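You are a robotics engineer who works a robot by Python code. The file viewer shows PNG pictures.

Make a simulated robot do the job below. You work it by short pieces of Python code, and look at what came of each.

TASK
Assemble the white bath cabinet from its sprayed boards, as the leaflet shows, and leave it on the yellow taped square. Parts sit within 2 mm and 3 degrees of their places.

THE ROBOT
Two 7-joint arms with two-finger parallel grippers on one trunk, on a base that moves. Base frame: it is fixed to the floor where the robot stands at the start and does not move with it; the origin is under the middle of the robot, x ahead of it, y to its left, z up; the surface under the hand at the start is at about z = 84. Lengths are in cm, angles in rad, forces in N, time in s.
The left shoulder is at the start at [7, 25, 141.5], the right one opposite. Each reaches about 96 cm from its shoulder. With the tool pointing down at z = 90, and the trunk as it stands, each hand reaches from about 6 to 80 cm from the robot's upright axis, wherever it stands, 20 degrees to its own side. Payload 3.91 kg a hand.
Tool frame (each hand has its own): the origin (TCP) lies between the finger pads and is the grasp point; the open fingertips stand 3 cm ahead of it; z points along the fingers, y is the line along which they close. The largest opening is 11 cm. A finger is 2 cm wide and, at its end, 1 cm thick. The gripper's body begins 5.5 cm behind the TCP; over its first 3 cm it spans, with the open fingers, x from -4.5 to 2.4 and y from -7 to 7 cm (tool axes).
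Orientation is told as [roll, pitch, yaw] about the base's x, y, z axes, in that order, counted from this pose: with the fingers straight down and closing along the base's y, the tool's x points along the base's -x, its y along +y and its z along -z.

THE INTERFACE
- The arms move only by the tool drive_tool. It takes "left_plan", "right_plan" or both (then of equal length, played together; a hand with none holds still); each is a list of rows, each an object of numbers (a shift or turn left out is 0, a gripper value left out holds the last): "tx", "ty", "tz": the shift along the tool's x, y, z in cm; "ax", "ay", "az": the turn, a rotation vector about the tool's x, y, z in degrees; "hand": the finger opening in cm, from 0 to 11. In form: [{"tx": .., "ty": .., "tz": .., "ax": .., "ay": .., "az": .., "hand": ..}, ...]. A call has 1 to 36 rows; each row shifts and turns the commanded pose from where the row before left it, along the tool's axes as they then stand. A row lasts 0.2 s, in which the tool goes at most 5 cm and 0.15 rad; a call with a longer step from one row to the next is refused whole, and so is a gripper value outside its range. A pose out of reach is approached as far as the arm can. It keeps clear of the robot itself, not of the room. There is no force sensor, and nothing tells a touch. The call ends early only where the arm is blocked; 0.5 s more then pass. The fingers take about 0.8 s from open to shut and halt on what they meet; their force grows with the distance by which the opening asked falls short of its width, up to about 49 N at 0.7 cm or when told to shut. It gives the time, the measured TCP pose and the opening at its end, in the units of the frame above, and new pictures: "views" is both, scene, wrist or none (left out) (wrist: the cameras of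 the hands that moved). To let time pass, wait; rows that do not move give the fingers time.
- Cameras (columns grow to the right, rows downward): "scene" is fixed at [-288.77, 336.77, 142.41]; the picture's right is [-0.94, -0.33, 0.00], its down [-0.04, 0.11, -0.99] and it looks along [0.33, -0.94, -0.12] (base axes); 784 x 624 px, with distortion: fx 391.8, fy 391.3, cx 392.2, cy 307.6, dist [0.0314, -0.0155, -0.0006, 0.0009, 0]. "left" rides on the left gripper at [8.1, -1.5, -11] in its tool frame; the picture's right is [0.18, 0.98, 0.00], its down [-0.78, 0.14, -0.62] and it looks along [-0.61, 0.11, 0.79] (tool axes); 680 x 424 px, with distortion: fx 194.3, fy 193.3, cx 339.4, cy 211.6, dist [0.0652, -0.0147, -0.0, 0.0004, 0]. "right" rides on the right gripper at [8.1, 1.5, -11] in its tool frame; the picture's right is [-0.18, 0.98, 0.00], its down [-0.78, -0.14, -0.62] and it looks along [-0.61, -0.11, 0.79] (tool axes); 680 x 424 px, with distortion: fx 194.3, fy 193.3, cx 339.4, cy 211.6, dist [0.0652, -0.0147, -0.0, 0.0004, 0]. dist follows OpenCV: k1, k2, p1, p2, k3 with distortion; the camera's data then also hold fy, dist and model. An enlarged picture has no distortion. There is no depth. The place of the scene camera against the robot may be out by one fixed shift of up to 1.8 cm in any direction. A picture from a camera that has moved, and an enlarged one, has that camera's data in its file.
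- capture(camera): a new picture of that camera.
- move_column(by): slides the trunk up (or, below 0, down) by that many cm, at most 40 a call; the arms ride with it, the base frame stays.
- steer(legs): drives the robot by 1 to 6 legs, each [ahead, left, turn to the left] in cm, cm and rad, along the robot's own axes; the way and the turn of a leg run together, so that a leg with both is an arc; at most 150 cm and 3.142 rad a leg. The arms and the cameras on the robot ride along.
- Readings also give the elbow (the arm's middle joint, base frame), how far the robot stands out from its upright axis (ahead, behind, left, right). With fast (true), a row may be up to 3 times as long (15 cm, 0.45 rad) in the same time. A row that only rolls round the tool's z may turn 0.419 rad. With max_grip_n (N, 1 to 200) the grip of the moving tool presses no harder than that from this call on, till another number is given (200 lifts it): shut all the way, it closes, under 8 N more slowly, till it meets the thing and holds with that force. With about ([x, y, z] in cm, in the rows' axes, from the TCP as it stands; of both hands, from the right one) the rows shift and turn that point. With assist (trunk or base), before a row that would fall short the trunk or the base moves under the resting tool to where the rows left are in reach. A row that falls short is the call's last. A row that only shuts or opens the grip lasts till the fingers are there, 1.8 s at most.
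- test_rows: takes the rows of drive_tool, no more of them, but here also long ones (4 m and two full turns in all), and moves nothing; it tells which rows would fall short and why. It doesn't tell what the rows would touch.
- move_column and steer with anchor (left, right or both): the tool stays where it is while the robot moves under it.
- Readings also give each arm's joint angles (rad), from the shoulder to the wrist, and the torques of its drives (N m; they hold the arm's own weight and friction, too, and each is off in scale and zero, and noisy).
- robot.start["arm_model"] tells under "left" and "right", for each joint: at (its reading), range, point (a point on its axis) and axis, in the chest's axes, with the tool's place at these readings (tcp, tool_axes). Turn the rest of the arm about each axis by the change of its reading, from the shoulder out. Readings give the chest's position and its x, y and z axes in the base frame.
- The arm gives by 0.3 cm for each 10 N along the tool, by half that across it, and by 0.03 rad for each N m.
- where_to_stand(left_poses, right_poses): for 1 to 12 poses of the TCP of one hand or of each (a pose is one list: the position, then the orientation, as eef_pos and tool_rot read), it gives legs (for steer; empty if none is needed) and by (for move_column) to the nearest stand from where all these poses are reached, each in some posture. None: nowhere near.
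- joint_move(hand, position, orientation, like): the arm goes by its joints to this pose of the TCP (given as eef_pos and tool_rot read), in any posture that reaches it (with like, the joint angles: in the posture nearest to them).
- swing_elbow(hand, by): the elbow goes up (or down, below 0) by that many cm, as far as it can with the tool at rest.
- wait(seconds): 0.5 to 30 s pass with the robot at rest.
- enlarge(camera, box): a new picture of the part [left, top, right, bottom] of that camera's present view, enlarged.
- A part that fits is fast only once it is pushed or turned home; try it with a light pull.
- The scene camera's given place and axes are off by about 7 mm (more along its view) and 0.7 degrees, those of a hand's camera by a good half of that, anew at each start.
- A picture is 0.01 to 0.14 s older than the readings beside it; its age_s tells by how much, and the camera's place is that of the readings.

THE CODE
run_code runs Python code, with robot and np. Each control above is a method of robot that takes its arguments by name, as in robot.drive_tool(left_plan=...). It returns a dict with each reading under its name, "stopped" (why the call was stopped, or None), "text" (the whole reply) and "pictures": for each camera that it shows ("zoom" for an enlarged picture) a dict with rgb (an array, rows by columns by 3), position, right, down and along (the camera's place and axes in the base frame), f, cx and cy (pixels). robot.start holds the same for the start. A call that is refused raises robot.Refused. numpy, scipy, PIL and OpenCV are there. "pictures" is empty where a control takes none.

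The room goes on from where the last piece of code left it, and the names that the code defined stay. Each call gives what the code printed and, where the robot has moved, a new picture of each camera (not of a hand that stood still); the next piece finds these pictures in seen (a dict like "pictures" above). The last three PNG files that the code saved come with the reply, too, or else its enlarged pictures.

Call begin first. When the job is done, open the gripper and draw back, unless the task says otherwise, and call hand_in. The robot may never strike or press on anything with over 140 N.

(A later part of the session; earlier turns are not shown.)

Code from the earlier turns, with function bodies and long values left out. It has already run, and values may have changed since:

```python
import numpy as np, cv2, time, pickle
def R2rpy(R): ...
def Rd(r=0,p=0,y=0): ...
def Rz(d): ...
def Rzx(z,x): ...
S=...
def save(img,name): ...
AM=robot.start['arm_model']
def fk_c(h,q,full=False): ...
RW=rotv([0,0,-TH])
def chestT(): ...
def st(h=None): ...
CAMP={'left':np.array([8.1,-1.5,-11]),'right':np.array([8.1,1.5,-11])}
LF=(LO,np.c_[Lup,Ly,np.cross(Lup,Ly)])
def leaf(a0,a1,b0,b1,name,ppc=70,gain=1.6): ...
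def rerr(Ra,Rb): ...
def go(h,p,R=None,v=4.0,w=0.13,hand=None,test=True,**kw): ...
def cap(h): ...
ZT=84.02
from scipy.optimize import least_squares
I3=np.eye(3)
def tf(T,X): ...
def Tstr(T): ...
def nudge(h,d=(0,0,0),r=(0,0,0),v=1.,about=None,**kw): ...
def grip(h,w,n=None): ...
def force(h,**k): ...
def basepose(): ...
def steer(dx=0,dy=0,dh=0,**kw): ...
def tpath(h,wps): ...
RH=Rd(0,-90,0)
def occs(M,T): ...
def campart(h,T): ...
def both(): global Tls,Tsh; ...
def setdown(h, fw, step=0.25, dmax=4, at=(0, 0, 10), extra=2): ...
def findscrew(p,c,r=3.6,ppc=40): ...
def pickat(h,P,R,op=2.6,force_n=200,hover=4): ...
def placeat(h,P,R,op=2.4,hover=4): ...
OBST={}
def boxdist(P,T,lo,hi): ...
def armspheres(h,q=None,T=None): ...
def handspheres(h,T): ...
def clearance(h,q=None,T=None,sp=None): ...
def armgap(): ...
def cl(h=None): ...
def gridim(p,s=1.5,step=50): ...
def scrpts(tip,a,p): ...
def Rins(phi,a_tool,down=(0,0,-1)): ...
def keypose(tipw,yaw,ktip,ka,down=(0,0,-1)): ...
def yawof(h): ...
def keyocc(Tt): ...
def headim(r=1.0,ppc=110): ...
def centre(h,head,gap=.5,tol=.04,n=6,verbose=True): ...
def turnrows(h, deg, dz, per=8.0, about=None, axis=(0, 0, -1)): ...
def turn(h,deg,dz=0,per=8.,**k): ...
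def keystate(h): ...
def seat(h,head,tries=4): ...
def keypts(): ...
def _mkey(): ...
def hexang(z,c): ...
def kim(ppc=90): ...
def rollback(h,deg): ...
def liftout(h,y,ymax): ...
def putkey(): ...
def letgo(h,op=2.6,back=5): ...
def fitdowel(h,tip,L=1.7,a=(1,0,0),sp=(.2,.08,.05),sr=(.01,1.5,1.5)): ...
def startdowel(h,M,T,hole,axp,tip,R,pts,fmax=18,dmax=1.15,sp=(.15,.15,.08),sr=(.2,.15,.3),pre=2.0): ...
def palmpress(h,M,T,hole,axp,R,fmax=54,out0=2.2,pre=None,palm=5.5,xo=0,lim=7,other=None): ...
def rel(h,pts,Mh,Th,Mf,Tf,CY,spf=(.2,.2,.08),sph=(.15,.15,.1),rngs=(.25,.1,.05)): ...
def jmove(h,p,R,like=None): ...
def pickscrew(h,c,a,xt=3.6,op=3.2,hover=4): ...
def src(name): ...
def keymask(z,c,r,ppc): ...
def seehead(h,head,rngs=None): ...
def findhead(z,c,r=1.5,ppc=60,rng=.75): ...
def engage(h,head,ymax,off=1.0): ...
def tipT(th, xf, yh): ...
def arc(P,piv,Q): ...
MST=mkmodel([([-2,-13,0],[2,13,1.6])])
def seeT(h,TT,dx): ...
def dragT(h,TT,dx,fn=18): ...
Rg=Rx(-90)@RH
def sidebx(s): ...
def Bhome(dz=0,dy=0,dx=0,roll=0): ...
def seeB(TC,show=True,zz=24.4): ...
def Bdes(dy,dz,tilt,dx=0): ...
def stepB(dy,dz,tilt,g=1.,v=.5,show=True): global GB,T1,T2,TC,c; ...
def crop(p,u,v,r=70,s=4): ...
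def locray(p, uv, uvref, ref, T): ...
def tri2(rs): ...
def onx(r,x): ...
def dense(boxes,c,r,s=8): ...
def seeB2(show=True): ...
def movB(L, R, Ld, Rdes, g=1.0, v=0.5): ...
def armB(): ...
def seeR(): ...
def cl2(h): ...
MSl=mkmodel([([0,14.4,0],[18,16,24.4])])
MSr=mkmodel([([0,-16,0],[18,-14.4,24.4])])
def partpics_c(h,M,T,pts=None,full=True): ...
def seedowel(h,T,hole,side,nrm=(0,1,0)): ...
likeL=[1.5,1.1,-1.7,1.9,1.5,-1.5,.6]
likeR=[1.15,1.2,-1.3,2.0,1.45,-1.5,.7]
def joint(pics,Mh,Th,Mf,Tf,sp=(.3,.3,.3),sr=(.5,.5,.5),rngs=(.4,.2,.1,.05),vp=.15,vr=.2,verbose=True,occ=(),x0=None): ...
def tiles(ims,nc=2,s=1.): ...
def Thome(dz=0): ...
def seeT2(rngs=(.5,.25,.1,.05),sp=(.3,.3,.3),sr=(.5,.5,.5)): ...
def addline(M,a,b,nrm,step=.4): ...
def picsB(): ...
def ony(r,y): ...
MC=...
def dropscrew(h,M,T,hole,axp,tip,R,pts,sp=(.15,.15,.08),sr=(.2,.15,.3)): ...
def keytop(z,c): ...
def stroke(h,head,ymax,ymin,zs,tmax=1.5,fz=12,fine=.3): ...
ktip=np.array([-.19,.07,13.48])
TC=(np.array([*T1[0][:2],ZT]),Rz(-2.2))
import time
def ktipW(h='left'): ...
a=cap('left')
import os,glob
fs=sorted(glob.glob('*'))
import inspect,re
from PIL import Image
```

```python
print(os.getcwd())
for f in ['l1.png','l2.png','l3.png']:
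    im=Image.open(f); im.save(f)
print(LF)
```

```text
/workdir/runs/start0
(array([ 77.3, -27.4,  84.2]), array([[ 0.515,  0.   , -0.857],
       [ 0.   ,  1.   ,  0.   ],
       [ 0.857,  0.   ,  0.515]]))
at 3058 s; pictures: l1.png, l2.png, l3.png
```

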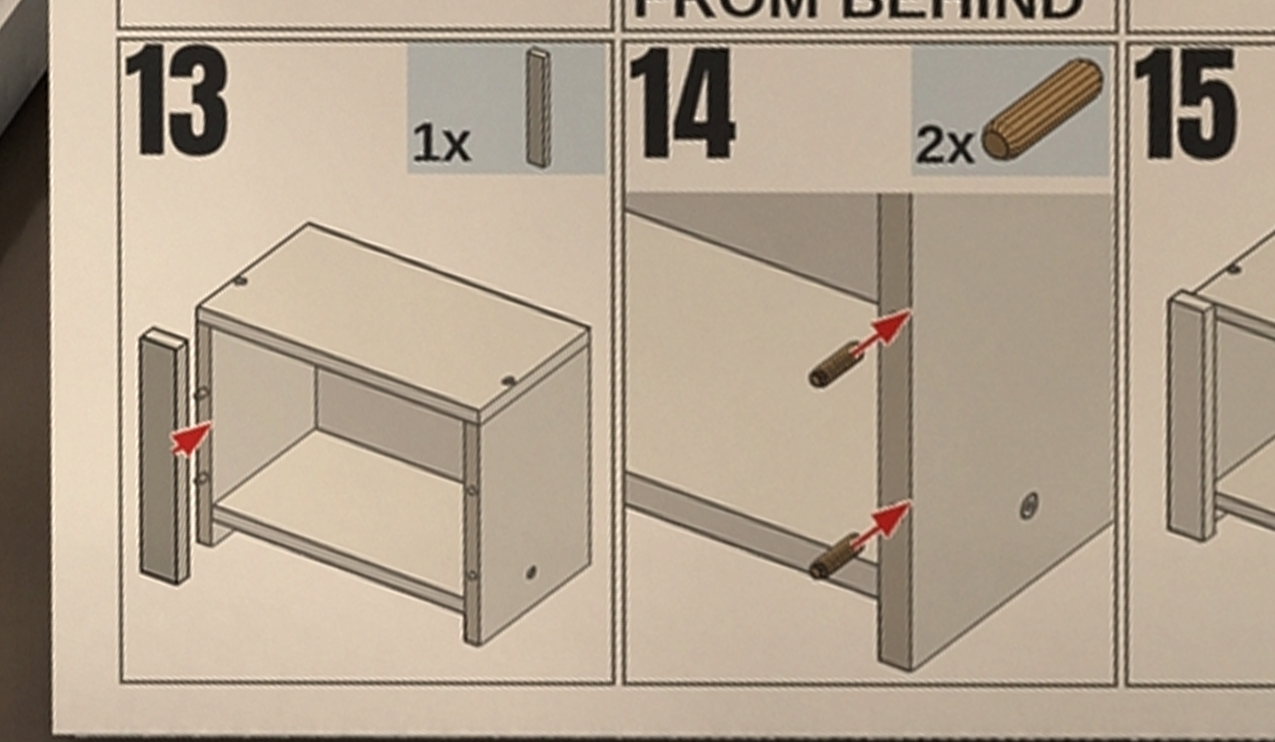

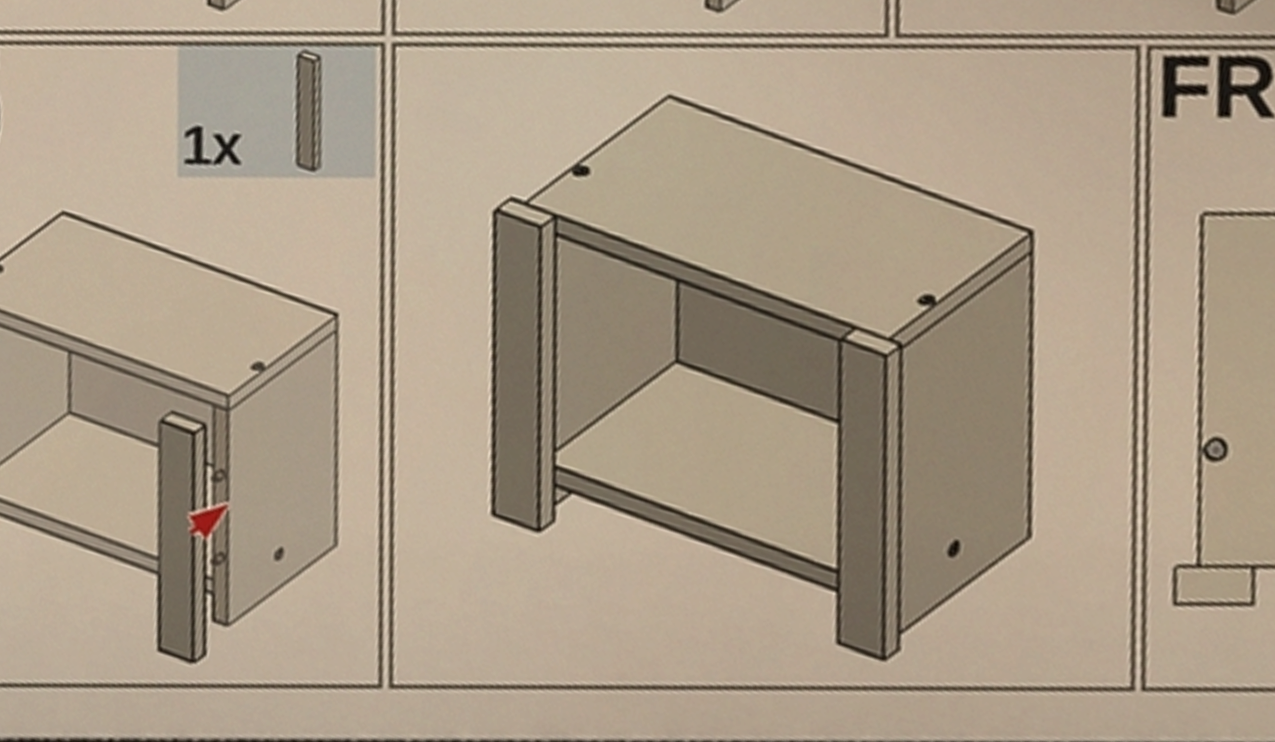

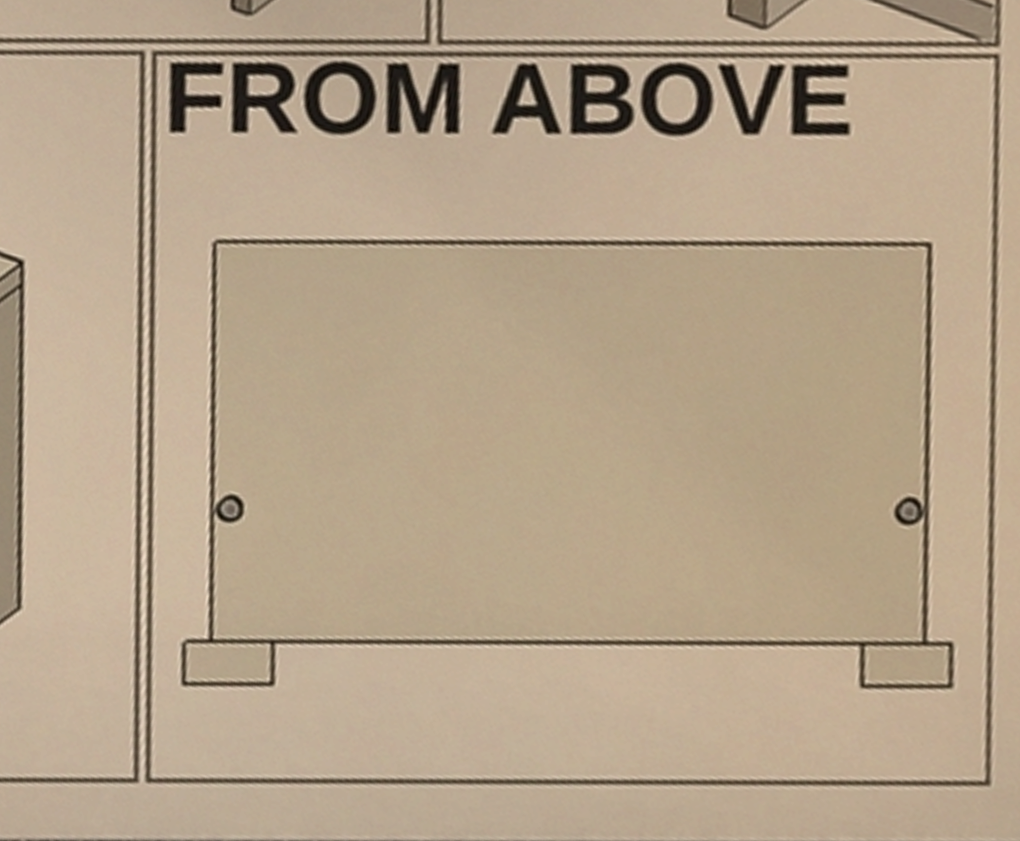

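```python
print(MC['boxes']); print(Tstr(TC)); print(MST['boxes']); print(MSl['boxes'],MSr['boxes'])
print([k for k in MC])
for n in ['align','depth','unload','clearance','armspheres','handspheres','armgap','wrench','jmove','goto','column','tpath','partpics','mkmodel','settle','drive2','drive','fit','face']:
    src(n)
print('Rg',Rg); print('RH',RH); print('likeL',likeL,'likeR',likeR); print({k:len(v) for k,v in OBST.items()})
print(Rins(0,np.array([1,0,0.])),Rins(80,np.array([1,0,0.])))
```

```text
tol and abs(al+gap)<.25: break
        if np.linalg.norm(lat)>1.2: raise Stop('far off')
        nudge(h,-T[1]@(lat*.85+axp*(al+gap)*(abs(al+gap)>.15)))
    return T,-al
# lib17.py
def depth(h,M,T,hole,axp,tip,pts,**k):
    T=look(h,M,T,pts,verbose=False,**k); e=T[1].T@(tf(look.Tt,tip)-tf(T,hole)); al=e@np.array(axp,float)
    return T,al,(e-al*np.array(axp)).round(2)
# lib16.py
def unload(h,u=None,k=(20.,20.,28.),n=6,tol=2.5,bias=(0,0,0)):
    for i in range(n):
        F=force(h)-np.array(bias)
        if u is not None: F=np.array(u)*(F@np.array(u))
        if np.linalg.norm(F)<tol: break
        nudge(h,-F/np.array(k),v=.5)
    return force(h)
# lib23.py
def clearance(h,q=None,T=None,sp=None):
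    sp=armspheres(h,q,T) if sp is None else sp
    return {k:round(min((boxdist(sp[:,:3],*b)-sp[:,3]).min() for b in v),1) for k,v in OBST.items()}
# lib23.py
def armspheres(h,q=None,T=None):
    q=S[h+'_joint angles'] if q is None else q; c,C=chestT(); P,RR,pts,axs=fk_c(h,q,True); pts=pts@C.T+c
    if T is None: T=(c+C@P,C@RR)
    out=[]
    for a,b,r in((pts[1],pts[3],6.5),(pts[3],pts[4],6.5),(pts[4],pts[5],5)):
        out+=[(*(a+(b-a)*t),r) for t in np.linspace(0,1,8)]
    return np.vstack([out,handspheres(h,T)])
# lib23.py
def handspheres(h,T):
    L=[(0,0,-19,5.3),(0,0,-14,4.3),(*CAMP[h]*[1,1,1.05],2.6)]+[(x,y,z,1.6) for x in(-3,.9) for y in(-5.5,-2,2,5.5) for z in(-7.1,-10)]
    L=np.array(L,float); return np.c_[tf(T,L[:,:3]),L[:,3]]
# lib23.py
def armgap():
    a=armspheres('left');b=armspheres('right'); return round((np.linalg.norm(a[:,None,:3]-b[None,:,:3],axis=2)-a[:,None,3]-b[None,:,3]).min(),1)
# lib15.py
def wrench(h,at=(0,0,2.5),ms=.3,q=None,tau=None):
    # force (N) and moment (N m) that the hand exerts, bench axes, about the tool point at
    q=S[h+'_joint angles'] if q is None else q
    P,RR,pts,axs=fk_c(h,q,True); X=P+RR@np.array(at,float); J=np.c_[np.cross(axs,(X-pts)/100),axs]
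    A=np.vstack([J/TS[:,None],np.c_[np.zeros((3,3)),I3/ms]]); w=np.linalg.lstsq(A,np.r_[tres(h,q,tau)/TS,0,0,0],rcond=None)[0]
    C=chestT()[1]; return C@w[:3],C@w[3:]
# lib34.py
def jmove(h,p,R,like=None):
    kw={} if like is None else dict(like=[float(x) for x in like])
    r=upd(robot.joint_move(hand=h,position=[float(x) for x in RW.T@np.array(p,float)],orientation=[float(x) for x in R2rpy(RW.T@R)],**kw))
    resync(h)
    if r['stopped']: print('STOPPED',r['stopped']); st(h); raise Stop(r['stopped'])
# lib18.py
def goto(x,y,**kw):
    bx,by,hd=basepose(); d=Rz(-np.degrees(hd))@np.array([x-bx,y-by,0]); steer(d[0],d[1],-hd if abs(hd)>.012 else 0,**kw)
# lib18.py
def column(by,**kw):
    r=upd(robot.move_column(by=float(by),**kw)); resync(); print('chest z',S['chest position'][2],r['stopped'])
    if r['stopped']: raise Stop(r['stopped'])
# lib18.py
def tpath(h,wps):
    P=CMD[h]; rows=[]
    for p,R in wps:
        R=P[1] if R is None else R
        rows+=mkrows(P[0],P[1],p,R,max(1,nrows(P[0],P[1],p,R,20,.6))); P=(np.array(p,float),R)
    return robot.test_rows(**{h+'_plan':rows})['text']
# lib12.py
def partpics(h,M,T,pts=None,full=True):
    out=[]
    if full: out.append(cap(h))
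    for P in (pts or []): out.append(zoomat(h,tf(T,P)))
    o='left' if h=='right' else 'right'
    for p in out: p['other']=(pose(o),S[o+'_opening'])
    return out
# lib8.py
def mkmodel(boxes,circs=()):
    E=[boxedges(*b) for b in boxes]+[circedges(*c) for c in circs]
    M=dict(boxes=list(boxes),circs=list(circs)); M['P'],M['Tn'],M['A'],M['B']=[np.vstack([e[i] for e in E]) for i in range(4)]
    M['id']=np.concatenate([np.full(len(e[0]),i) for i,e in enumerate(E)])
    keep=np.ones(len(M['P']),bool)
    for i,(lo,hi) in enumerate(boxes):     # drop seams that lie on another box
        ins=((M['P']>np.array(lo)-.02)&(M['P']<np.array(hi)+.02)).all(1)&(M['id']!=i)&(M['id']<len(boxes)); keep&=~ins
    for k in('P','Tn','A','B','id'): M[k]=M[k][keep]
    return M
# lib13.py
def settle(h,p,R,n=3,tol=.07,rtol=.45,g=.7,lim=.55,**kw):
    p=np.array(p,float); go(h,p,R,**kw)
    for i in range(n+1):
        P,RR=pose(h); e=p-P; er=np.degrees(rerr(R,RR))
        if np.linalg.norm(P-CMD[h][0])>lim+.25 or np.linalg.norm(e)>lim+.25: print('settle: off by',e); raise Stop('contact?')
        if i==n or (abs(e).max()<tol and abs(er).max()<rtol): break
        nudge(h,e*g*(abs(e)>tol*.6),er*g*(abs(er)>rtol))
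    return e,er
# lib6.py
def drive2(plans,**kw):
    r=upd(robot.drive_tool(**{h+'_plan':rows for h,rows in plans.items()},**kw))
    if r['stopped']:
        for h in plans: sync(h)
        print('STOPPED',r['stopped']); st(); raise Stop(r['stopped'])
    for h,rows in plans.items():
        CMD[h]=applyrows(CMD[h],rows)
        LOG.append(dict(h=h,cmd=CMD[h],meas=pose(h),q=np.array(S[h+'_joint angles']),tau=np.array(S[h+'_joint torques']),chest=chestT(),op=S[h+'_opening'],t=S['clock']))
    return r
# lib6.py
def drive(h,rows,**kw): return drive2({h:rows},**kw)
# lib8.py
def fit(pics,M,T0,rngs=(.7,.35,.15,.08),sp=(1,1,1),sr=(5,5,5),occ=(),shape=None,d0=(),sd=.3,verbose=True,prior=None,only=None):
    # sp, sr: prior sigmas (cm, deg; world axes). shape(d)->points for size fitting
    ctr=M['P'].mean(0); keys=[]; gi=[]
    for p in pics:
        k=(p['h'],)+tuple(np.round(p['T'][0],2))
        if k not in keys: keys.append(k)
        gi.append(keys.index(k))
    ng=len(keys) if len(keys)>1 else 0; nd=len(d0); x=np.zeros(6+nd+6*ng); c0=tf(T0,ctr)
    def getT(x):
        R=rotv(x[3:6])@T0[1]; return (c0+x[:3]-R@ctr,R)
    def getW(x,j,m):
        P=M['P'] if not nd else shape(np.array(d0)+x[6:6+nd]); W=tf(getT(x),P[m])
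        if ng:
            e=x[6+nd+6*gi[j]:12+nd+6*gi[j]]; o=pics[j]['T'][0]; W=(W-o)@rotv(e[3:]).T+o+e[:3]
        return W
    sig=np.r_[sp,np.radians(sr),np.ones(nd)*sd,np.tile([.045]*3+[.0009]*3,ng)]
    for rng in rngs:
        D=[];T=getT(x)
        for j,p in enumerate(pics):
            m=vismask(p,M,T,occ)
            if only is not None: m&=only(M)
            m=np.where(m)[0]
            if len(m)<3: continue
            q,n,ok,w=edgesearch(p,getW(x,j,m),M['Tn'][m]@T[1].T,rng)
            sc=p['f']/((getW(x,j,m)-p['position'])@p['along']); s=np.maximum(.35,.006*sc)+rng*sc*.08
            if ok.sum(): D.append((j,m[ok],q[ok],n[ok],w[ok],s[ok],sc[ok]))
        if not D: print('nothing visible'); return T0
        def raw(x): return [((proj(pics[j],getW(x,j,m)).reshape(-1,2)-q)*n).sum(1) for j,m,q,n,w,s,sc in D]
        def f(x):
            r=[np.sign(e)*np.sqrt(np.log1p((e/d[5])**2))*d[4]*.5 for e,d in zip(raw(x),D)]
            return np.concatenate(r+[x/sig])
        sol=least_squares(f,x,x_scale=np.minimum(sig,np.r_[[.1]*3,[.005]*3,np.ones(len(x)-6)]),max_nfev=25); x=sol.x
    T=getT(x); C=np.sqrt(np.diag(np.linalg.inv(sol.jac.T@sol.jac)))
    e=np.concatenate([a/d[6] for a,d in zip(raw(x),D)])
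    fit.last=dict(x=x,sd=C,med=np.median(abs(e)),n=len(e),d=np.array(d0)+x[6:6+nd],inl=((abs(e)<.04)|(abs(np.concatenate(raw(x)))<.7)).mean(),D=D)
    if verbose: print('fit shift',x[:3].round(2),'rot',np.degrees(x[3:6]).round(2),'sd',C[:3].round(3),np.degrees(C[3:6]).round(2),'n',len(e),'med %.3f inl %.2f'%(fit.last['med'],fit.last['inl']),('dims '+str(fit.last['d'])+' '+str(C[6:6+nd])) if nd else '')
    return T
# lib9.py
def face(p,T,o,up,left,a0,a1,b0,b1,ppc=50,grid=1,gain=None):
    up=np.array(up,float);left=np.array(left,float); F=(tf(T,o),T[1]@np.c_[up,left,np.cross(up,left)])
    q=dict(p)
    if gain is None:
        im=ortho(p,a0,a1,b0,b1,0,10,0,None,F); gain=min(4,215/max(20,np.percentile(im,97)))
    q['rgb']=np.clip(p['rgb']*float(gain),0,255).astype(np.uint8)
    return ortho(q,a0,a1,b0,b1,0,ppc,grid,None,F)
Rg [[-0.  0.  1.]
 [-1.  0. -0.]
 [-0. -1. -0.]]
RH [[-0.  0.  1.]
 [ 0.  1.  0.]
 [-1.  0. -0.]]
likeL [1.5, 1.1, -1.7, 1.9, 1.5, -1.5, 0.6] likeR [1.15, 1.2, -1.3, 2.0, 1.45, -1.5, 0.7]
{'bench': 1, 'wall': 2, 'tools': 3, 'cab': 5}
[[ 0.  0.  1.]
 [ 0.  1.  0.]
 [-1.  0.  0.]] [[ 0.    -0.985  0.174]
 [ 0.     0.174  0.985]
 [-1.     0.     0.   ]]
at 3058 s; pictures: none, as the robot has not moved
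```

```python
for b in MC['boxes']: print(np.round(b[0],2),np.round(b[1],2))
print(MC['circs']); print(Tstr(TC)); print(MST['boxes']); print(MSl['boxes'],MSl['circs'])
for k,v in OBST.items():
    for T,lo,hi in v: print(k,np.round(T[0],1),np.round(lo,1),np.round(hi,1))
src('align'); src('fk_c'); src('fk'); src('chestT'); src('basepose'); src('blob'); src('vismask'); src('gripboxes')
print(CAMP)
am=robot.start['arm_model']
print(am['left'])
```

```text
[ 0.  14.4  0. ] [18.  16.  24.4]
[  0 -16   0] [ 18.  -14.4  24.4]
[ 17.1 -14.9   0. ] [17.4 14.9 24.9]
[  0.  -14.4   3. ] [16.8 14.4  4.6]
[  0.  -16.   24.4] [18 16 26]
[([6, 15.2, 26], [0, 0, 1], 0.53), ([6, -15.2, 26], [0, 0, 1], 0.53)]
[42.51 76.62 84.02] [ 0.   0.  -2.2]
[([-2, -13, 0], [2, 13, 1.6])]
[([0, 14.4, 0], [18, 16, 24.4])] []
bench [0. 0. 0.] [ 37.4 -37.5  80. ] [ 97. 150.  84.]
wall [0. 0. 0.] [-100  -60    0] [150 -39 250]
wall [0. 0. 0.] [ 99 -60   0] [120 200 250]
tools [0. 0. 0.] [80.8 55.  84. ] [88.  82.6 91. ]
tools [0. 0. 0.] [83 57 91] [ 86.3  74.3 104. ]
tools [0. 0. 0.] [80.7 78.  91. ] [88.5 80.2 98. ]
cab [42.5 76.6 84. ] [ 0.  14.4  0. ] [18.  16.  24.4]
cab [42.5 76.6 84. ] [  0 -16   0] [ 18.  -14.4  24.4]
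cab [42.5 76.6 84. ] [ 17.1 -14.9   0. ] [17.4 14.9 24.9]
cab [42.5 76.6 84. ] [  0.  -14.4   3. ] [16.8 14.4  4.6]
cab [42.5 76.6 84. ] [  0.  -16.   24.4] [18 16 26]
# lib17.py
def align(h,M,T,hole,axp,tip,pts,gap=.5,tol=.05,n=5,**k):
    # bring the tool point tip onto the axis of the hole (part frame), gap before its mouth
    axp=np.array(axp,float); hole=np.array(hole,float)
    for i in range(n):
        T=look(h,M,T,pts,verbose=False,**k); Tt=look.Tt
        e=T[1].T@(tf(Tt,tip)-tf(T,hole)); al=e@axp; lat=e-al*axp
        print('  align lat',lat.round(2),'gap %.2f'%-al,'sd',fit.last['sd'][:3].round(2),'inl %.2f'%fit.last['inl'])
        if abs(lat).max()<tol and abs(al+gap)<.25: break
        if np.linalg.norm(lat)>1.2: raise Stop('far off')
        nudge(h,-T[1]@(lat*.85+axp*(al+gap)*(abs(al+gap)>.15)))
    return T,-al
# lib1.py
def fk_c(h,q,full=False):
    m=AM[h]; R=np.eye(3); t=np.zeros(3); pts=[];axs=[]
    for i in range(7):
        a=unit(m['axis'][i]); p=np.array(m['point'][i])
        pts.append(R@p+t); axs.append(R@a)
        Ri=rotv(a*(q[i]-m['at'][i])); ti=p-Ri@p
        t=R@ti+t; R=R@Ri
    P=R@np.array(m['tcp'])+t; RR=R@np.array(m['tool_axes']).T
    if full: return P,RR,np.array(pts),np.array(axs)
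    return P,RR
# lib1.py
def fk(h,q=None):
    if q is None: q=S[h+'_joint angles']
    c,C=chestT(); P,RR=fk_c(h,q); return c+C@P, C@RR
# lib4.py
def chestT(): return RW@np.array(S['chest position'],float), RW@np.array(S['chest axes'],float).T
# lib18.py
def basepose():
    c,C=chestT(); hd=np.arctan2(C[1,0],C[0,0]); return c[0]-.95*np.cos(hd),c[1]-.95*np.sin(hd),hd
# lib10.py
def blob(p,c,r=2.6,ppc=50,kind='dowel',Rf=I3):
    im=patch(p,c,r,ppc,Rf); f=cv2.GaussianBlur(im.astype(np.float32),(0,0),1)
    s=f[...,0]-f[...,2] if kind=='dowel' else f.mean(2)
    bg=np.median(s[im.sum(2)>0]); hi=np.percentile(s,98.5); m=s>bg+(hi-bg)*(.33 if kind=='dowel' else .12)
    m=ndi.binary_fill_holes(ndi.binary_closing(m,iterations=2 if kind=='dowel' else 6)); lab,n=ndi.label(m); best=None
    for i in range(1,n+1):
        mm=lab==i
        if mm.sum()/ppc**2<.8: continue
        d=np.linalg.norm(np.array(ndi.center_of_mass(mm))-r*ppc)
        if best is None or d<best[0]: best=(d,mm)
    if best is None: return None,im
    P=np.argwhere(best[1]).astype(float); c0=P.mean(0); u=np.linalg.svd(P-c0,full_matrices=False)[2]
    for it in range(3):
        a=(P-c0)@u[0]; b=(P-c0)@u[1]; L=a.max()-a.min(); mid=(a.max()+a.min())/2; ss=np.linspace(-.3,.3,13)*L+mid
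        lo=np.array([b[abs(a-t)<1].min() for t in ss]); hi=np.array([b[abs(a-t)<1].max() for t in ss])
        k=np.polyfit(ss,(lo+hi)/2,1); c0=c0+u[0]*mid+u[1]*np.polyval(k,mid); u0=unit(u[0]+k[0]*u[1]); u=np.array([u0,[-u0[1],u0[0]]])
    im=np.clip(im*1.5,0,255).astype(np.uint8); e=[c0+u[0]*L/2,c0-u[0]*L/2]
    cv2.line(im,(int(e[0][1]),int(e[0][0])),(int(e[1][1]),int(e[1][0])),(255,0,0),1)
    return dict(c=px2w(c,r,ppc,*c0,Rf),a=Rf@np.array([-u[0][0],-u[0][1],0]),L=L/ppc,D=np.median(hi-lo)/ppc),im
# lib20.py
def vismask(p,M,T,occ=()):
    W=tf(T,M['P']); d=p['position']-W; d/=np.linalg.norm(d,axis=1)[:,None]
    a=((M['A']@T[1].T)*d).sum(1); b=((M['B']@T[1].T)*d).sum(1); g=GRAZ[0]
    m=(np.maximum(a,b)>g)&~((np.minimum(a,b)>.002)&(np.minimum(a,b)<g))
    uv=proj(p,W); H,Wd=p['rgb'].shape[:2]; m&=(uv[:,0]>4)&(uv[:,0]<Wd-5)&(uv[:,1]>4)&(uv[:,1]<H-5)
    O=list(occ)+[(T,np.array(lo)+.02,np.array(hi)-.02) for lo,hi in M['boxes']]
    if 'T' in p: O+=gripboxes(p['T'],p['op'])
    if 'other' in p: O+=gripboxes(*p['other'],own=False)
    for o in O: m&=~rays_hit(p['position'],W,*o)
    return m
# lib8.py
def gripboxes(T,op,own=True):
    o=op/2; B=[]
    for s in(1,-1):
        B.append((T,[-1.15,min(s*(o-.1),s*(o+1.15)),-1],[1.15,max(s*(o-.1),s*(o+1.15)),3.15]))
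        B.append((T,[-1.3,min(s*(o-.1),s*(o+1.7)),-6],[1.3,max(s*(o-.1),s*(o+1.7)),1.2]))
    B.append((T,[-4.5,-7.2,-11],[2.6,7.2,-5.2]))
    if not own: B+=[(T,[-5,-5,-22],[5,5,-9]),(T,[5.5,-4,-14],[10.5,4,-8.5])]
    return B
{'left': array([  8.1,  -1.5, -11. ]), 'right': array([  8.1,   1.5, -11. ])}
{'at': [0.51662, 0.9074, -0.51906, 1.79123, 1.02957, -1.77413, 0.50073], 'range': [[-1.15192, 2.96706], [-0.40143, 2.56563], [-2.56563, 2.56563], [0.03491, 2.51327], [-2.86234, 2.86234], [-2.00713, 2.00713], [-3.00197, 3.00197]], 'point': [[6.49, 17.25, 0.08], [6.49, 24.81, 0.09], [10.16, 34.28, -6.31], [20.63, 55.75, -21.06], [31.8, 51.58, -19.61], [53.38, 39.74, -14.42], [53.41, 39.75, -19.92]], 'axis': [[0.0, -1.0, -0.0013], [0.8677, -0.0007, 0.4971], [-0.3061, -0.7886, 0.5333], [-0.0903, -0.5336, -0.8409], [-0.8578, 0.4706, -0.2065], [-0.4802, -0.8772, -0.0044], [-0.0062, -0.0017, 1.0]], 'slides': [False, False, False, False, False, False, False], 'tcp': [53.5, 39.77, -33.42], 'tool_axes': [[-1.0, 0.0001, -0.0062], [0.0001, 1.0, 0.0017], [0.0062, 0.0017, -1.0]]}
at 3058 s; pictures: none, as the robot has not moved
```

```python
code='''
def Rout(s,t):   # hand from outside of side s, tilted t deg down, tool x along cabinet +x
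    t=np.radians(t); return Rzx([0,-s*np.cos(t),-np.sin(t)],[1,0,0])
def Rback(s,t):  # same, camera toward the robot
    t=np.radians(t); return Rzx([0,-s*np.cos(t),-np.sin(t)],[-1,0,0])
RF=Rzx([1,0,0],[0,0,1])
def Rtop(s): return Rzx([1,0,0],[0,-s,0])
def bp(p,R): return [float(x) for x in np.r_[RW.T@np.array(p,float),R2rpy(RW.T@R)]]
def ik(h,p,R,base,q0,n=1):
    c=np.array([base[0]+.95,base[1],base[2]]); C=I3; lo,hi=np.array(AM[h]['range']).T; q0=np.clip(q0,lo+.06,hi-.06)
    def f(q):
        P,RR=fk_c(h,q); return np.r_[(c+P-p),30*rerr(R,RR),.05*(q-q0)]
    s=least_squares(f,q0,bounds=(lo+.05,hi-.05)); return s.x,np.linalg.norm(s.fun[:6]),fk_c(h,s.x,True)[2]+c
'''
open('lib43.py','w').write(code); exec(code)
TD=(np.array([48.9,76.7,ZT]),I3)
def ws(L,Rr):
    kw={}
    if L: kw['left_poses']=[bp(*x) for x in L]
    if Rr: kw['right_poses']=[bp(*x) for x in Rr]
    r=robot.where_to_stand(**kw); print(r['text'][:300])
s=1
Ls=[(tf(TD,[-2.8,15.2,z])-Rout(1,30)[:,2]*2.6,Rout(1,30)) for z in(7.5,17)]
Lb=[(tf(TD,[19.2,15.2,12]),Rout(1,10))]
Lb2=[(tf(TD,[19.2,15.2,12]),Rback(1,10))]
Rt=[(tf(TD,[0,9,25.2]),Rtop(1)),(tf(TD,[-8,9,25.2]),Rtop(1))]
Rp=[(tf(TD,[x,15.2,z]),RF) for z in(8,17.5) for x in(-8,4.5)]
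print(basepose(),chestT()[0])
ws(Ls,Rt); ws(Lb,Rp); ws(Lb2,Rp); ws(None,Rp); ws(None,Rt); ws(Ls+Lb,Rt+Rp)
```

```text
(np.float64(5.07444443225522), np.float64(61.97781207727801), np.float64(-0.0029881498690949243)) [  6.024  61.975 134.56 ]
legs: [[-7.5, 0.0, 0.0]]
by: 0.0
code224:20: UserWarning: Gimbal lock detected. Setting third angle to zero since it is not possible to uniquely determine all angles.
  if Rr: kw['right_poses']=[bp(*x) for x in Rr]
legs: [[0.0, 22.5, 0.0], [0.0, 0.0, -0.262]]
by: 0.0
legs: [[0.0, 22.5, 0.0], [0.0, 0.0, -0.262]]
by: 0.0
legs: [[0.0, 15.0, 0.0]]
by: 0.0
legs: [[0.0, 7.5, 0.0]]
by: 0.0
legs: [[0.0, 22.5, 0.0], [0.0, 0.0, -0.262]]
by: 0.0
at 3058 s; pictures: scene
```

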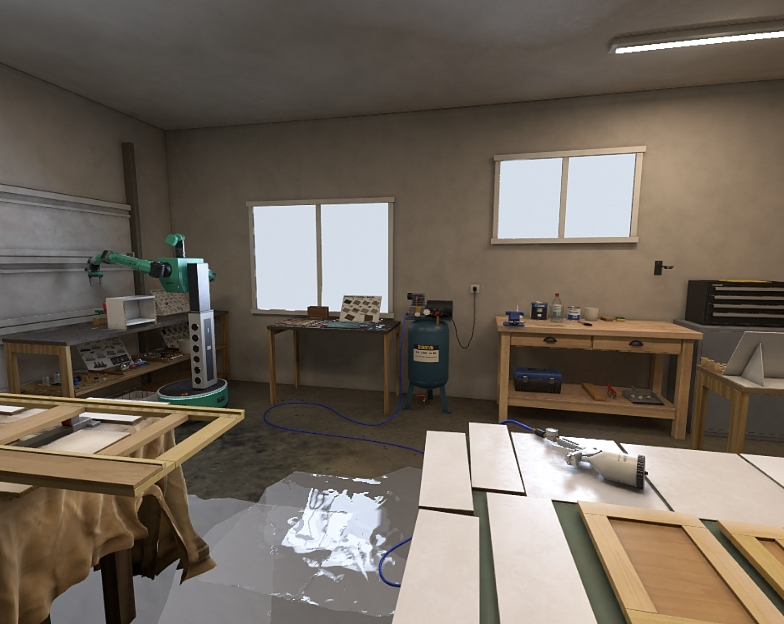

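```python
import warnings; warnings.filterwarnings('ignore')
def margin(h,q):
    lo,hi=np.array(AM[h]['range']).T; m=np.minimum(q-lo,hi-q); return m.min(),int(m.argmin())
def best(h,p,R,base,seeds):
    out=[]
    for q0 in seeds:
        q,e,pts=ik(h,p,R,base,np.array(q0,float)); out.append((e>.3,-margin(h,q)[0],q,e,pts))
    out.sort(key=lambda o:(o[0],o[1])); return out[0][2:]
for base in [(-3,85,130),(-5,95,128),(-8,95,122),(-8,85,122),(-3,100,130)]:
    print('base',base)
    for nm,h,L in (('Ls','left',Ls),('Lb','left',Lb),('Lb2','left',Lb2),('Rt','right',Rt),('Rp','right',Rp)):
        for p,R in L:
            like=likeL if h=='left' else likeR
            q,e,pts=ik(h,p,R,base,np.array(like,float))
            print('  ',nm,'e %.1f'%e,'q',q.round(2),'m %.2f j%d'%margin(h,q),'elb',pts[3].round(0),'wr',pts[5].round(0))
```

```text
base (-3, 85, 130)
   Ls e 0.0 q [ 1.49  0.76 -2.26  1.83  0.11  0.34 -0.62] m 0.30 j2 elb [ 34. 136. 126.] wr [ 46. 111. 102.]
   Ls e 0.0 q [ 0.77  0.9  -1.09  1.98  1.84 -0.8  -2.5 ] m 0.51 j6 elb [ 24. 140. 112.] wr [ 46. 111. 112.]
   Lb e 0.0 q [ 1.31  0.41 -2.03  0.93  0.31  1.04 -0.59] m 0.53 j2 elb [ 40. 124. 120.] wr [ 68. 111.  99.]
   Lb2 e 0.0 q [ 0.86  0.38 -0.95  0.92  2.33 -1.16 -0.1 ] m 0.54 j4 elb [ 34. 123. 107.] wr [ 68. 111.  99.]
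   Rt e 0.0 q [ 1.3   0.24 -1.96  2.1  -0.37 -1.96  0.26] m 0.05 j5 elb [ 42.  52. 119.] wr [ 30.  86. 109.]
   Rt e 0.0 q [ 0.88  0.27 -1.73  2.23 -0.79 -1.96 -0.16] m 0.05 j5 elb [ 35.  51. 105.] wr [ 22.  86. 109.]
   Rp e 0.0 q [ 0.87  0.07 -2.05  1.74 -0.7  -1.96 -1.27] m 0.05 j5 elb [ 34.  59. 103.] wr [22. 92. 92.]
   Rp e 0.0 q [ 1.37 -0.23 -2.52  1.54  0.07 -1.83 -0.64] m 0.05 j2 elb [ 42.  70. 121.] wr [34. 92. 92.]
   Rp e 0.0 q [ 0.86  0.12 -1.86  1.96 -0.77 -1.96 -1.55] m 0.05 j5 elb [ 35.  57. 104.] wr [ 22.  92. 102.]
   Rp e 0.0 q [ 1.67 -0.3  -2.52  1.75  0.31 -1.84 -0.54] m 0.05 j2 elb [ 42.  73. 132.] wr [ 34.  92. 102.]
base (-5, 95, 128)
   Ls e 0.0 q [ 1.5   0.54 -2.2   1.78  0.21  0.22 -0.57] m 0.36 j2 elb [ 37. 139. 125.] wr [ 46. 111. 102.]
   Ls e 0.0 q [ 0.96  0.68 -1.25  1.92  1.68 -0.72 -2.25] m 0.59 j3 elb [ 29. 144. 110.] wr [ 46. 111. 112.]
   Lb e 0.0 q [ 1.33  0.22 -2.05  0.82  0.36  0.97 -0.54] m 0.52 j2 elb [ 41. 127. 118.] wr [ 68. 111.  99.]
   Lb2 e 0.0 q [ 0.93  0.19 -0.95  0.82  2.26 -1.09 -0.06] m 0.59 j1 elb [ 35. 126. 105.] wr [ 68. 111.  99.]
   Rt e 0.0 q [ 1.46  0.49 -2.09  2.25 -0.34 -1.85  0.38] m 0.16 j5 elb [ 38.  52. 123.] wr [ 30.  86. 109.]
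   Rt e 0.0 q [ 1.14  0.54 -1.9   2.41 -0.62 -1.96  0.07] m 0.05 j5 elb [ 34.  51. 113.] wr [ 22.  86. 109.]
   Rp e 0.0 q [ 0.99  0.29 -2.13  1.95 -0.69 -1.96 -1.19] m 0.05 j5 elb [ 34.  60. 106.] wr [22. 92. 92.]
   Rp e 0.0 q [ 1.43  0.02 -2.52  1.73 -0.1  -1.83 -0.65] m 0.05 j2 elb [ 42.  70. 121.] wr [34. 92. 92.]
   Rp e 0.0 q [ 1.01  0.36 -1.94  2.17 -0.7  -1.96 -1.44] m 0.05 j5 elb [ 34.  58. 107.] wr [ 22.  92. 102.]
   Rp e 0.0 q [ 1.69 -0.01 -2.52  1.94  0.08 -1.84 -0.6 ] m 0.05 j2 elb [ 42.  71. 131.] wr [ 34.  92. 102.]
base (-8, 95, 122)
   Ls e 0.0 q [ 0.88  0.62 -1.2   1.78  1.72 -0.76 -2.39] m 0.61 j6 elb [ 26. 142. 102.] wr [ 46. 111. 102.]
   Ls e 0.0 q [ 1.03  0.65 -1.16  1.88  1.73 -0.84 -2.2 ] m 0.63 j3 elb [ 28. 142. 106.] wr [ 46. 111. 112.]
   Lb e 0.0 q [ 1.42  0.2  -2.07  0.77  0.37  1.02 -0.44] m 0.50 j2 elb [ 38. 126. 115.] wr [ 68. 111.  99.]
   Lb2 e 0.0 q [ 1.03  0.17 -0.95  0.77  2.26 -1.12  0.01] m 0.58 j1 elb [ 34. 125. 103.] wr [ 68. 111.  99.]
   Rt e 0.0 q [ 1.53  0.55 -1.95  2.26 -0.23 -1.75  0.28] m 0.26 j3 elb [ 34.  51. 120.] wr [ 30.  86. 109.]
   Rt e 0.0 q [ 1.38  0.53 -1.88  2.44 -0.37 -1.96  0.14] m 0.05 j5 elb [ 34.  51. 115.] wr [ 22.  86. 109.]
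   Rp e 0.0 q [ 1.14  0.3  -2.1   2.05 -0.56 -1.96 -1.22] m 0.05 j5 elb [ 34.  60. 105.] wr [22. 92. 92.]
   Rp e 0.0 q [ 1.6   0.02 -2.52  1.8   0.01 -1.76 -0.63] m 0.05 j2 elb [ 39.  70. 122.] wr [34. 92. 92.]
   Rp e 0.0 q [ 1.17  0.36 -1.89  2.23 -0.54 -1.96 -1.45] m 0.05 j5 elb [ 34.  57. 107.] wr [ 22.  92. 102.]
   Rp e 0.0 q [ 1.87 -0.01 -2.52  1.96  0.19 -1.72 -0.57] m 0.05 j2 elb [ 38.  72. 132.] wr [ 34.  92. 102.]
base (-8, 85, 122)
   Ls e 0.0 q [ 1.71  0.72 -2.31  1.81  0.11  0.44 -0.45] m 0.25 j2 elb [ 30. 135. 125.] wr [ 46. 111. 102.]
   Ls e 0.0 q [ 0.9   0.83 -0.98  1.91  1.88 -0.96 -2.4 ] m 0.60 j3 elb [ 22. 138. 105.] wr [ 46. 111. 112.]
   Lb e 0.0 q [ 1.43  0.36 -2.06  0.81  0.33  1.12 -0.45] m 0.50 j2 elb [ 37. 122. 116.] wr [ 68. 111.  99.]
   Lb2 e 0.0 q [ 1.02  0.33 -0.94  0.81  2.33 -1.23 -0.02] m 0.53 j4 elb [ 33. 121. 103.] wr [ 68. 111.  99.]
   Rt e 0.0 q [ 1.66  0.21 -2.03  2.1  -0.01 -1.87  0.45] m 0.14 j5 elb [ 39.  53. 125.] wr [ 30.  86. 109.]
   Rt e 0.0 q [ 1.1   0.27 -1.61  2.26 -0.52 -1.96 -0.17] m 0.05 j5 elb [ 34.  51. 104.] wr [ 22.  86. 109.]
   Rp e 0.0 q [ 1.07  0.08 -2.    1.86 -0.52 -1.96 -1.3 ] m 0.05 j5 elb [ 34.  58. 102.] wr [22. 92. 92.]
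   Rp e 0.0 q [ 1.61 -0.25 -2.52  1.62  0.23 -1.72 -0.6 ] m 0.05 j2 elb [ 38.  71. 122.] wr [34. 92. 92.]
   Rp e 0.0 q [ 1.07  0.12 -1.77  2.03 -0.56 -1.96 -1.57] m 0.05 j5 elb [ 34.  57. 102.] wr [ 22.  92. 102.]
   Rp e 0.0 q [ 1.85 -0.23 -2.44  1.78  0.36 -1.69 -0.61] m 0.12 j2 elb [ 37.  70. 131.] wr [ 34.  92. 102.]
base (-3, 100, 130)
   Ls e 0.0 q [ 0.86  0.55 -1.41  1.77  1.6  -0.54 -2.35] m 0.66 j6 elb [ 31. 144. 107.] wr [ 46. 111. 102.]
   Ls e 0.0 q [ 1.04  0.6  -1.43  1.91  1.56 -0.58 -2.1 ] m 0.60 j3 elb [ 34. 146. 113.] wr [ 46. 111. 112.]
   Lb e 0.0 q [ 1.29  0.16 -2.03  0.83  0.38  0.89 -0.57] m 0.53 j2 elb [ 43. 129. 119.] wr [ 68. 111.  99.]
   Lb2 e 0.0 q [ 0.89  0.13 -0.96  0.83  2.22 -1.01 -0.06] m 0.53 j1 elb [ 36. 128. 106.] wr [ 68. 111.  99.]
   Rt e 0.0 q [ 1.3   0.69 -2.03  2.32 -0.54 -1.76  0.29] m 0.20 j3 elb [ 35.  51. 121.] wr [ 30.  86. 109.]
   Rt e 0.2 q [ 1.19  0.66 -2.08  2.46 -0.71 -1.96  0.19] m 0.05 j3 elb [ 34.  52. 117.] wr [ 22.  86. 109.]
   Rp e 0.0 q [ 0.96  0.4  -2.19  2.   -0.78 -1.96 -1.15] m 0.05 j5 elb [ 35.  61. 108.] wr [22. 92. 92.]
   Rp e 0.0 q [ 1.37  0.16 -2.52  1.79 -0.25 -1.86 -0.68] m 0.05 j2 elb [ 43.  70. 120.] wr [34. 92. 92.]
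   Rp e 0.0 q [ 1.    0.48 -2.04  2.23 -0.79 -1.96 -1.38] m 0.05 j5 elb [ 35.  58. 110.] wr [ 22.  92. 102.]
   Rp e 0.0 q [ 1.6   0.15 -2.52  2.01 -0.11 -1.89 -0.67] m 0.05 j2 elb [ 44.  70. 130.] wr [ 34.  92. 102.]
at 3058 s; pictures: none, as the robot has not moved
```

```python
code='''
def ik(h,p,R,base,q0,mw=.05):
    C=Rz(base[3]) if len(base)>3 else I3; c=np.array([base[0],base[1],base[2]])+C@[.95,0,0]; lo,hi=np.array(AM[h]['range']).T; q0=np.clip(q0,lo+.06,hi-.06)
    pc=C.T@(p-c); Rc=C.T@R
    def f(q):
        P,RR=fk_c(h,q); m=np.minimum(q-lo,hi-q); return np.r_[(P-pc),30*rerr(Rc,RR),mw*(q-q0),1.*np.maximum(0,.5-m)]
    s=least_squares(f,q0,bounds=(lo+.02,hi-.02),max_nfev=40); return s.x,np.linalg.norm(s.fun[:6]),fk_c(h,s.x,True)[2]@C.T+c
def margin(h,q):
    lo,hi=np.array(AM[h]['range']).T; m=np.minimum(q-lo,hi-q); return m.min(),int(m.argmin())
def goto(x,y,hdg=0,**kw):
    bx,by,hd=basepose(); d=Rz(-np.degrees(hd))@np.array([x-bx,y-by,0]); dh=np.radians(hdg)-hd
    if np.linalg.norm(d)>.5: steer(d[0],d[1],0,**kw)
    if abs(dh)>.012: steer(0,0,dh,**kw)
'''
open('lib44.py','w').write(code); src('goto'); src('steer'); exec(code)
t0=time.time()
for base in [(-6,100,124,-20),(-8,105,122,-25),(-10,100,120,-30),(-6,110,124,-15),(-10,105,118,-20)]:
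    print('base',base)
    for nm,h,L in (('Ls','left',Ls),('Lb','left',Lb),('Rt','right',Rt),('Rp','right',Rp)):
        for p,R in L:
            like=likeL if h=='left' else likeR
            q,e,pts=ik(h,p,R,base,np.array(like,float))
            print('  ',nm,'e %.1f'%e,'q',q.round(2),'m %.2f j%d'%margin(h,q),'elb',pts[3].round(0))
print(time.time()-t0)
print({k:S[k] for k in S if 'stand' in k or 'out' in k})
```

```text
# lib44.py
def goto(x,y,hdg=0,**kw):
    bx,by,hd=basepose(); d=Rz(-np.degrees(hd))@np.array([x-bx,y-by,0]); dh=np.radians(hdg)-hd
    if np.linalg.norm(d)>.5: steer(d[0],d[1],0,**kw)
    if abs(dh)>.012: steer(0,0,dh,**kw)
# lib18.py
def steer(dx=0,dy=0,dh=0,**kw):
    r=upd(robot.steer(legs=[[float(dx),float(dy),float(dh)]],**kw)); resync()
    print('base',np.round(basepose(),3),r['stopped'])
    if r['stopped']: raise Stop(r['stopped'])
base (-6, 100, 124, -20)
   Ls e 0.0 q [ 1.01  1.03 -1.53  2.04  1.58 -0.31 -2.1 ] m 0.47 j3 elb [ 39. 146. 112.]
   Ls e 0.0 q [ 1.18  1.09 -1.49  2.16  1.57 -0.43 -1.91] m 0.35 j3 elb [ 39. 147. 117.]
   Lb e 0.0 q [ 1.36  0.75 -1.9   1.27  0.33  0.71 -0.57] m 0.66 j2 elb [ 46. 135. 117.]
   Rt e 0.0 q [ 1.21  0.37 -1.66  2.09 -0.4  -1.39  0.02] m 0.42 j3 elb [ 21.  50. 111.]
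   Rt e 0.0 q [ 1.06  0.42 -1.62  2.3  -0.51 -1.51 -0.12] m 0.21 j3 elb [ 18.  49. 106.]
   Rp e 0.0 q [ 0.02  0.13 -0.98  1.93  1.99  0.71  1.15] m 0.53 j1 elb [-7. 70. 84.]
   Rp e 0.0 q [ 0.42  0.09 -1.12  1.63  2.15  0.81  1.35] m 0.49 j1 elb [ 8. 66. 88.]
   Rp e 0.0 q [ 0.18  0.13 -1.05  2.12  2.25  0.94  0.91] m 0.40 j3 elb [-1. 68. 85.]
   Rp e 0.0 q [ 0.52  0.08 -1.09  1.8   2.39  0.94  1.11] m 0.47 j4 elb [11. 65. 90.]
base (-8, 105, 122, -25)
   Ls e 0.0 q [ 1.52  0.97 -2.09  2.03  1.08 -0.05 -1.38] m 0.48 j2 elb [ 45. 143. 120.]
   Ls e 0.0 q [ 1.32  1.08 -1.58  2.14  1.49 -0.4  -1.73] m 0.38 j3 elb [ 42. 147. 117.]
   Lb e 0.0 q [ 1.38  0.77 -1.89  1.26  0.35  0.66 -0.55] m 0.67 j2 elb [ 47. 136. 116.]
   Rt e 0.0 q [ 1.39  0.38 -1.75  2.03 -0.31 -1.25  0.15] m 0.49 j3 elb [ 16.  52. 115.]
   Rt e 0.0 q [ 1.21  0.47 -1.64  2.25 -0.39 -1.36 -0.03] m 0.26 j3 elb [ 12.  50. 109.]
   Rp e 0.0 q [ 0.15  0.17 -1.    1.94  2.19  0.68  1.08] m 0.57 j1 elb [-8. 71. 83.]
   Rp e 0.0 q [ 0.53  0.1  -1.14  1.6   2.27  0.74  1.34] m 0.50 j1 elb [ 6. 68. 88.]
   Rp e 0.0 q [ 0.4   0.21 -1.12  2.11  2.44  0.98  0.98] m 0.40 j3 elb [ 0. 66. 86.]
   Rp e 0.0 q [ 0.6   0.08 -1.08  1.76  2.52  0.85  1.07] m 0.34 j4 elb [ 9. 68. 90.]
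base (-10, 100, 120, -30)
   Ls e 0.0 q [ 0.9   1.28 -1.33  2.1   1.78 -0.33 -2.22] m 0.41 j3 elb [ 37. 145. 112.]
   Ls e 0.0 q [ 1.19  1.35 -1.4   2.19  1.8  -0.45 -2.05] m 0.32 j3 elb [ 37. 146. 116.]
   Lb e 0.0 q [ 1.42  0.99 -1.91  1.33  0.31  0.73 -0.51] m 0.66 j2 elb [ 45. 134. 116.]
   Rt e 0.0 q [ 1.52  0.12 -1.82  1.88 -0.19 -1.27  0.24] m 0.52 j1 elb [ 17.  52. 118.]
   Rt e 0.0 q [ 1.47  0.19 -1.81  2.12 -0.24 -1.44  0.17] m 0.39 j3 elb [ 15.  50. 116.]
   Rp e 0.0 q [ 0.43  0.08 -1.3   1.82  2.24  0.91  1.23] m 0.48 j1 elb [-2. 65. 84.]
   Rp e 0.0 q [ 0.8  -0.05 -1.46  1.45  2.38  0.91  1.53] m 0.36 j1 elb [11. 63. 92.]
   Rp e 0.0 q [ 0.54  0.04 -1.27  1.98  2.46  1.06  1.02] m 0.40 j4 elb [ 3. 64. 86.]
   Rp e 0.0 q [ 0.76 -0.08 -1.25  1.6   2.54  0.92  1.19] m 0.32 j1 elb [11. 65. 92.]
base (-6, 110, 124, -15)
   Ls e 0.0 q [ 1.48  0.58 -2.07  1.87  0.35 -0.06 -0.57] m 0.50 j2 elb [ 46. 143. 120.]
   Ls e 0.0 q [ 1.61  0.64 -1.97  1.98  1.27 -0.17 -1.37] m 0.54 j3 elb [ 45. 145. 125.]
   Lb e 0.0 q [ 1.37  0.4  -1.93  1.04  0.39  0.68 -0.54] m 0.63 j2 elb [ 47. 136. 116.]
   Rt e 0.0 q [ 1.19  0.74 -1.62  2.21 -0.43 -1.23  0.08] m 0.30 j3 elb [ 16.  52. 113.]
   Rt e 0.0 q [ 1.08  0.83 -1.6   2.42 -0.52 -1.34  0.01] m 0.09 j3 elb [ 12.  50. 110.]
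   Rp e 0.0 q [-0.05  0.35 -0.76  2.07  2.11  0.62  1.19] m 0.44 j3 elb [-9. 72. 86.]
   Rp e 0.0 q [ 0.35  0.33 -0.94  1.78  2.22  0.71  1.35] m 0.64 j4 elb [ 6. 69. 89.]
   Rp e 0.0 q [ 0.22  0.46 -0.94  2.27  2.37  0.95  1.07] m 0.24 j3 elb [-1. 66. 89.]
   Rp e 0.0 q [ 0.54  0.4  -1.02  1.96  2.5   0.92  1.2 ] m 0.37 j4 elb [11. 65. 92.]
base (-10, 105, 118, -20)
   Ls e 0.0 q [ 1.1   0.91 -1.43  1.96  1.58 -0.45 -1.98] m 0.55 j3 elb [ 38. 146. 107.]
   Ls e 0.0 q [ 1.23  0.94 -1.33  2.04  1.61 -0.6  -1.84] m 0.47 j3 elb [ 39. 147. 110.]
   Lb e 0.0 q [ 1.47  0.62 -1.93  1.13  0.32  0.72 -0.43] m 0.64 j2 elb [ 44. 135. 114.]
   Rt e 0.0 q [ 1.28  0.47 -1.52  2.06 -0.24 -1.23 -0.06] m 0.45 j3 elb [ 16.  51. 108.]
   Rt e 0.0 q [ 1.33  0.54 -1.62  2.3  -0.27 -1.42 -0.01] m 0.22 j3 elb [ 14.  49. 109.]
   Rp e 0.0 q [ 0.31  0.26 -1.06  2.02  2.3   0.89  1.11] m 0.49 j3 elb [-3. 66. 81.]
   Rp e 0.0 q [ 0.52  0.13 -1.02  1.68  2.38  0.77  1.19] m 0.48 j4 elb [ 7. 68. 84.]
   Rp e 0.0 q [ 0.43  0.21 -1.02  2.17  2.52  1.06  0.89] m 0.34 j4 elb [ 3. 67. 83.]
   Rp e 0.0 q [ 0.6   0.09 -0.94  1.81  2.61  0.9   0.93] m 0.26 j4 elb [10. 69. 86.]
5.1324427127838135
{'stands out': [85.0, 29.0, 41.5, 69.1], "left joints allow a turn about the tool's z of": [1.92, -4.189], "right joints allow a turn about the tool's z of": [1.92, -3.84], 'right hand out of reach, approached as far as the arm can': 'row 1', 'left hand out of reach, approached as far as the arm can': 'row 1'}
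at 3058 s; pictures: none, as the robot has not moved
```

```python
go('left',np.array([62,92,126.]),Rd(0,0,-45)); cl('left')
go('left',np.array([46,100,126.]),Rd(0,0,0),hand=3); cl('left')
st()
goto(8,46); cl()
print(tpath('right',[(np.array([58,-8,108.]),Rd(0,0,0))]))
```

```text
clear left {'bench': 47.8, 'wall': 30.0, 'tools': 37.0, 'cab': 21.8} arms 37.0
 clear left {'bench': 47.9, 'wall': 48.4, 'tools': 48.3, 'cab': 22.0} arms 37.0
left pos [ 45.87 100.47 126.15] rpy [ 0.2  0.  -0.2] open 2.99 q [ 2.37  1.4  -2.09  2.25  1.83 -1.7   0.83] elb [ 19. 126. 140.]
right pos [ 50.29  29.96 116.06] rpy [0.1 0.2 0.1] open 3.38 q [ 1.02  1.14 -0.91  2.21  1.49 -1.82  0.98] elb [ 28.   1. 126.]
chest [  6.   62.  134.5] head -0.2 t 3061.7 stopped None
base [ 8.018 45.734  0.001] None
 clear left {'bench': 47.9, 'wall': 45.5, 'tools': 42.0, 'cab': 21.9} arms 37.0
 clear right {'bench': 35.9, 'wall': 17.3, 'tools': 48.8, 'cab': 41.4} arms 37.0
every row is in reach
at 3064 s; pictures: scene, right, left
```

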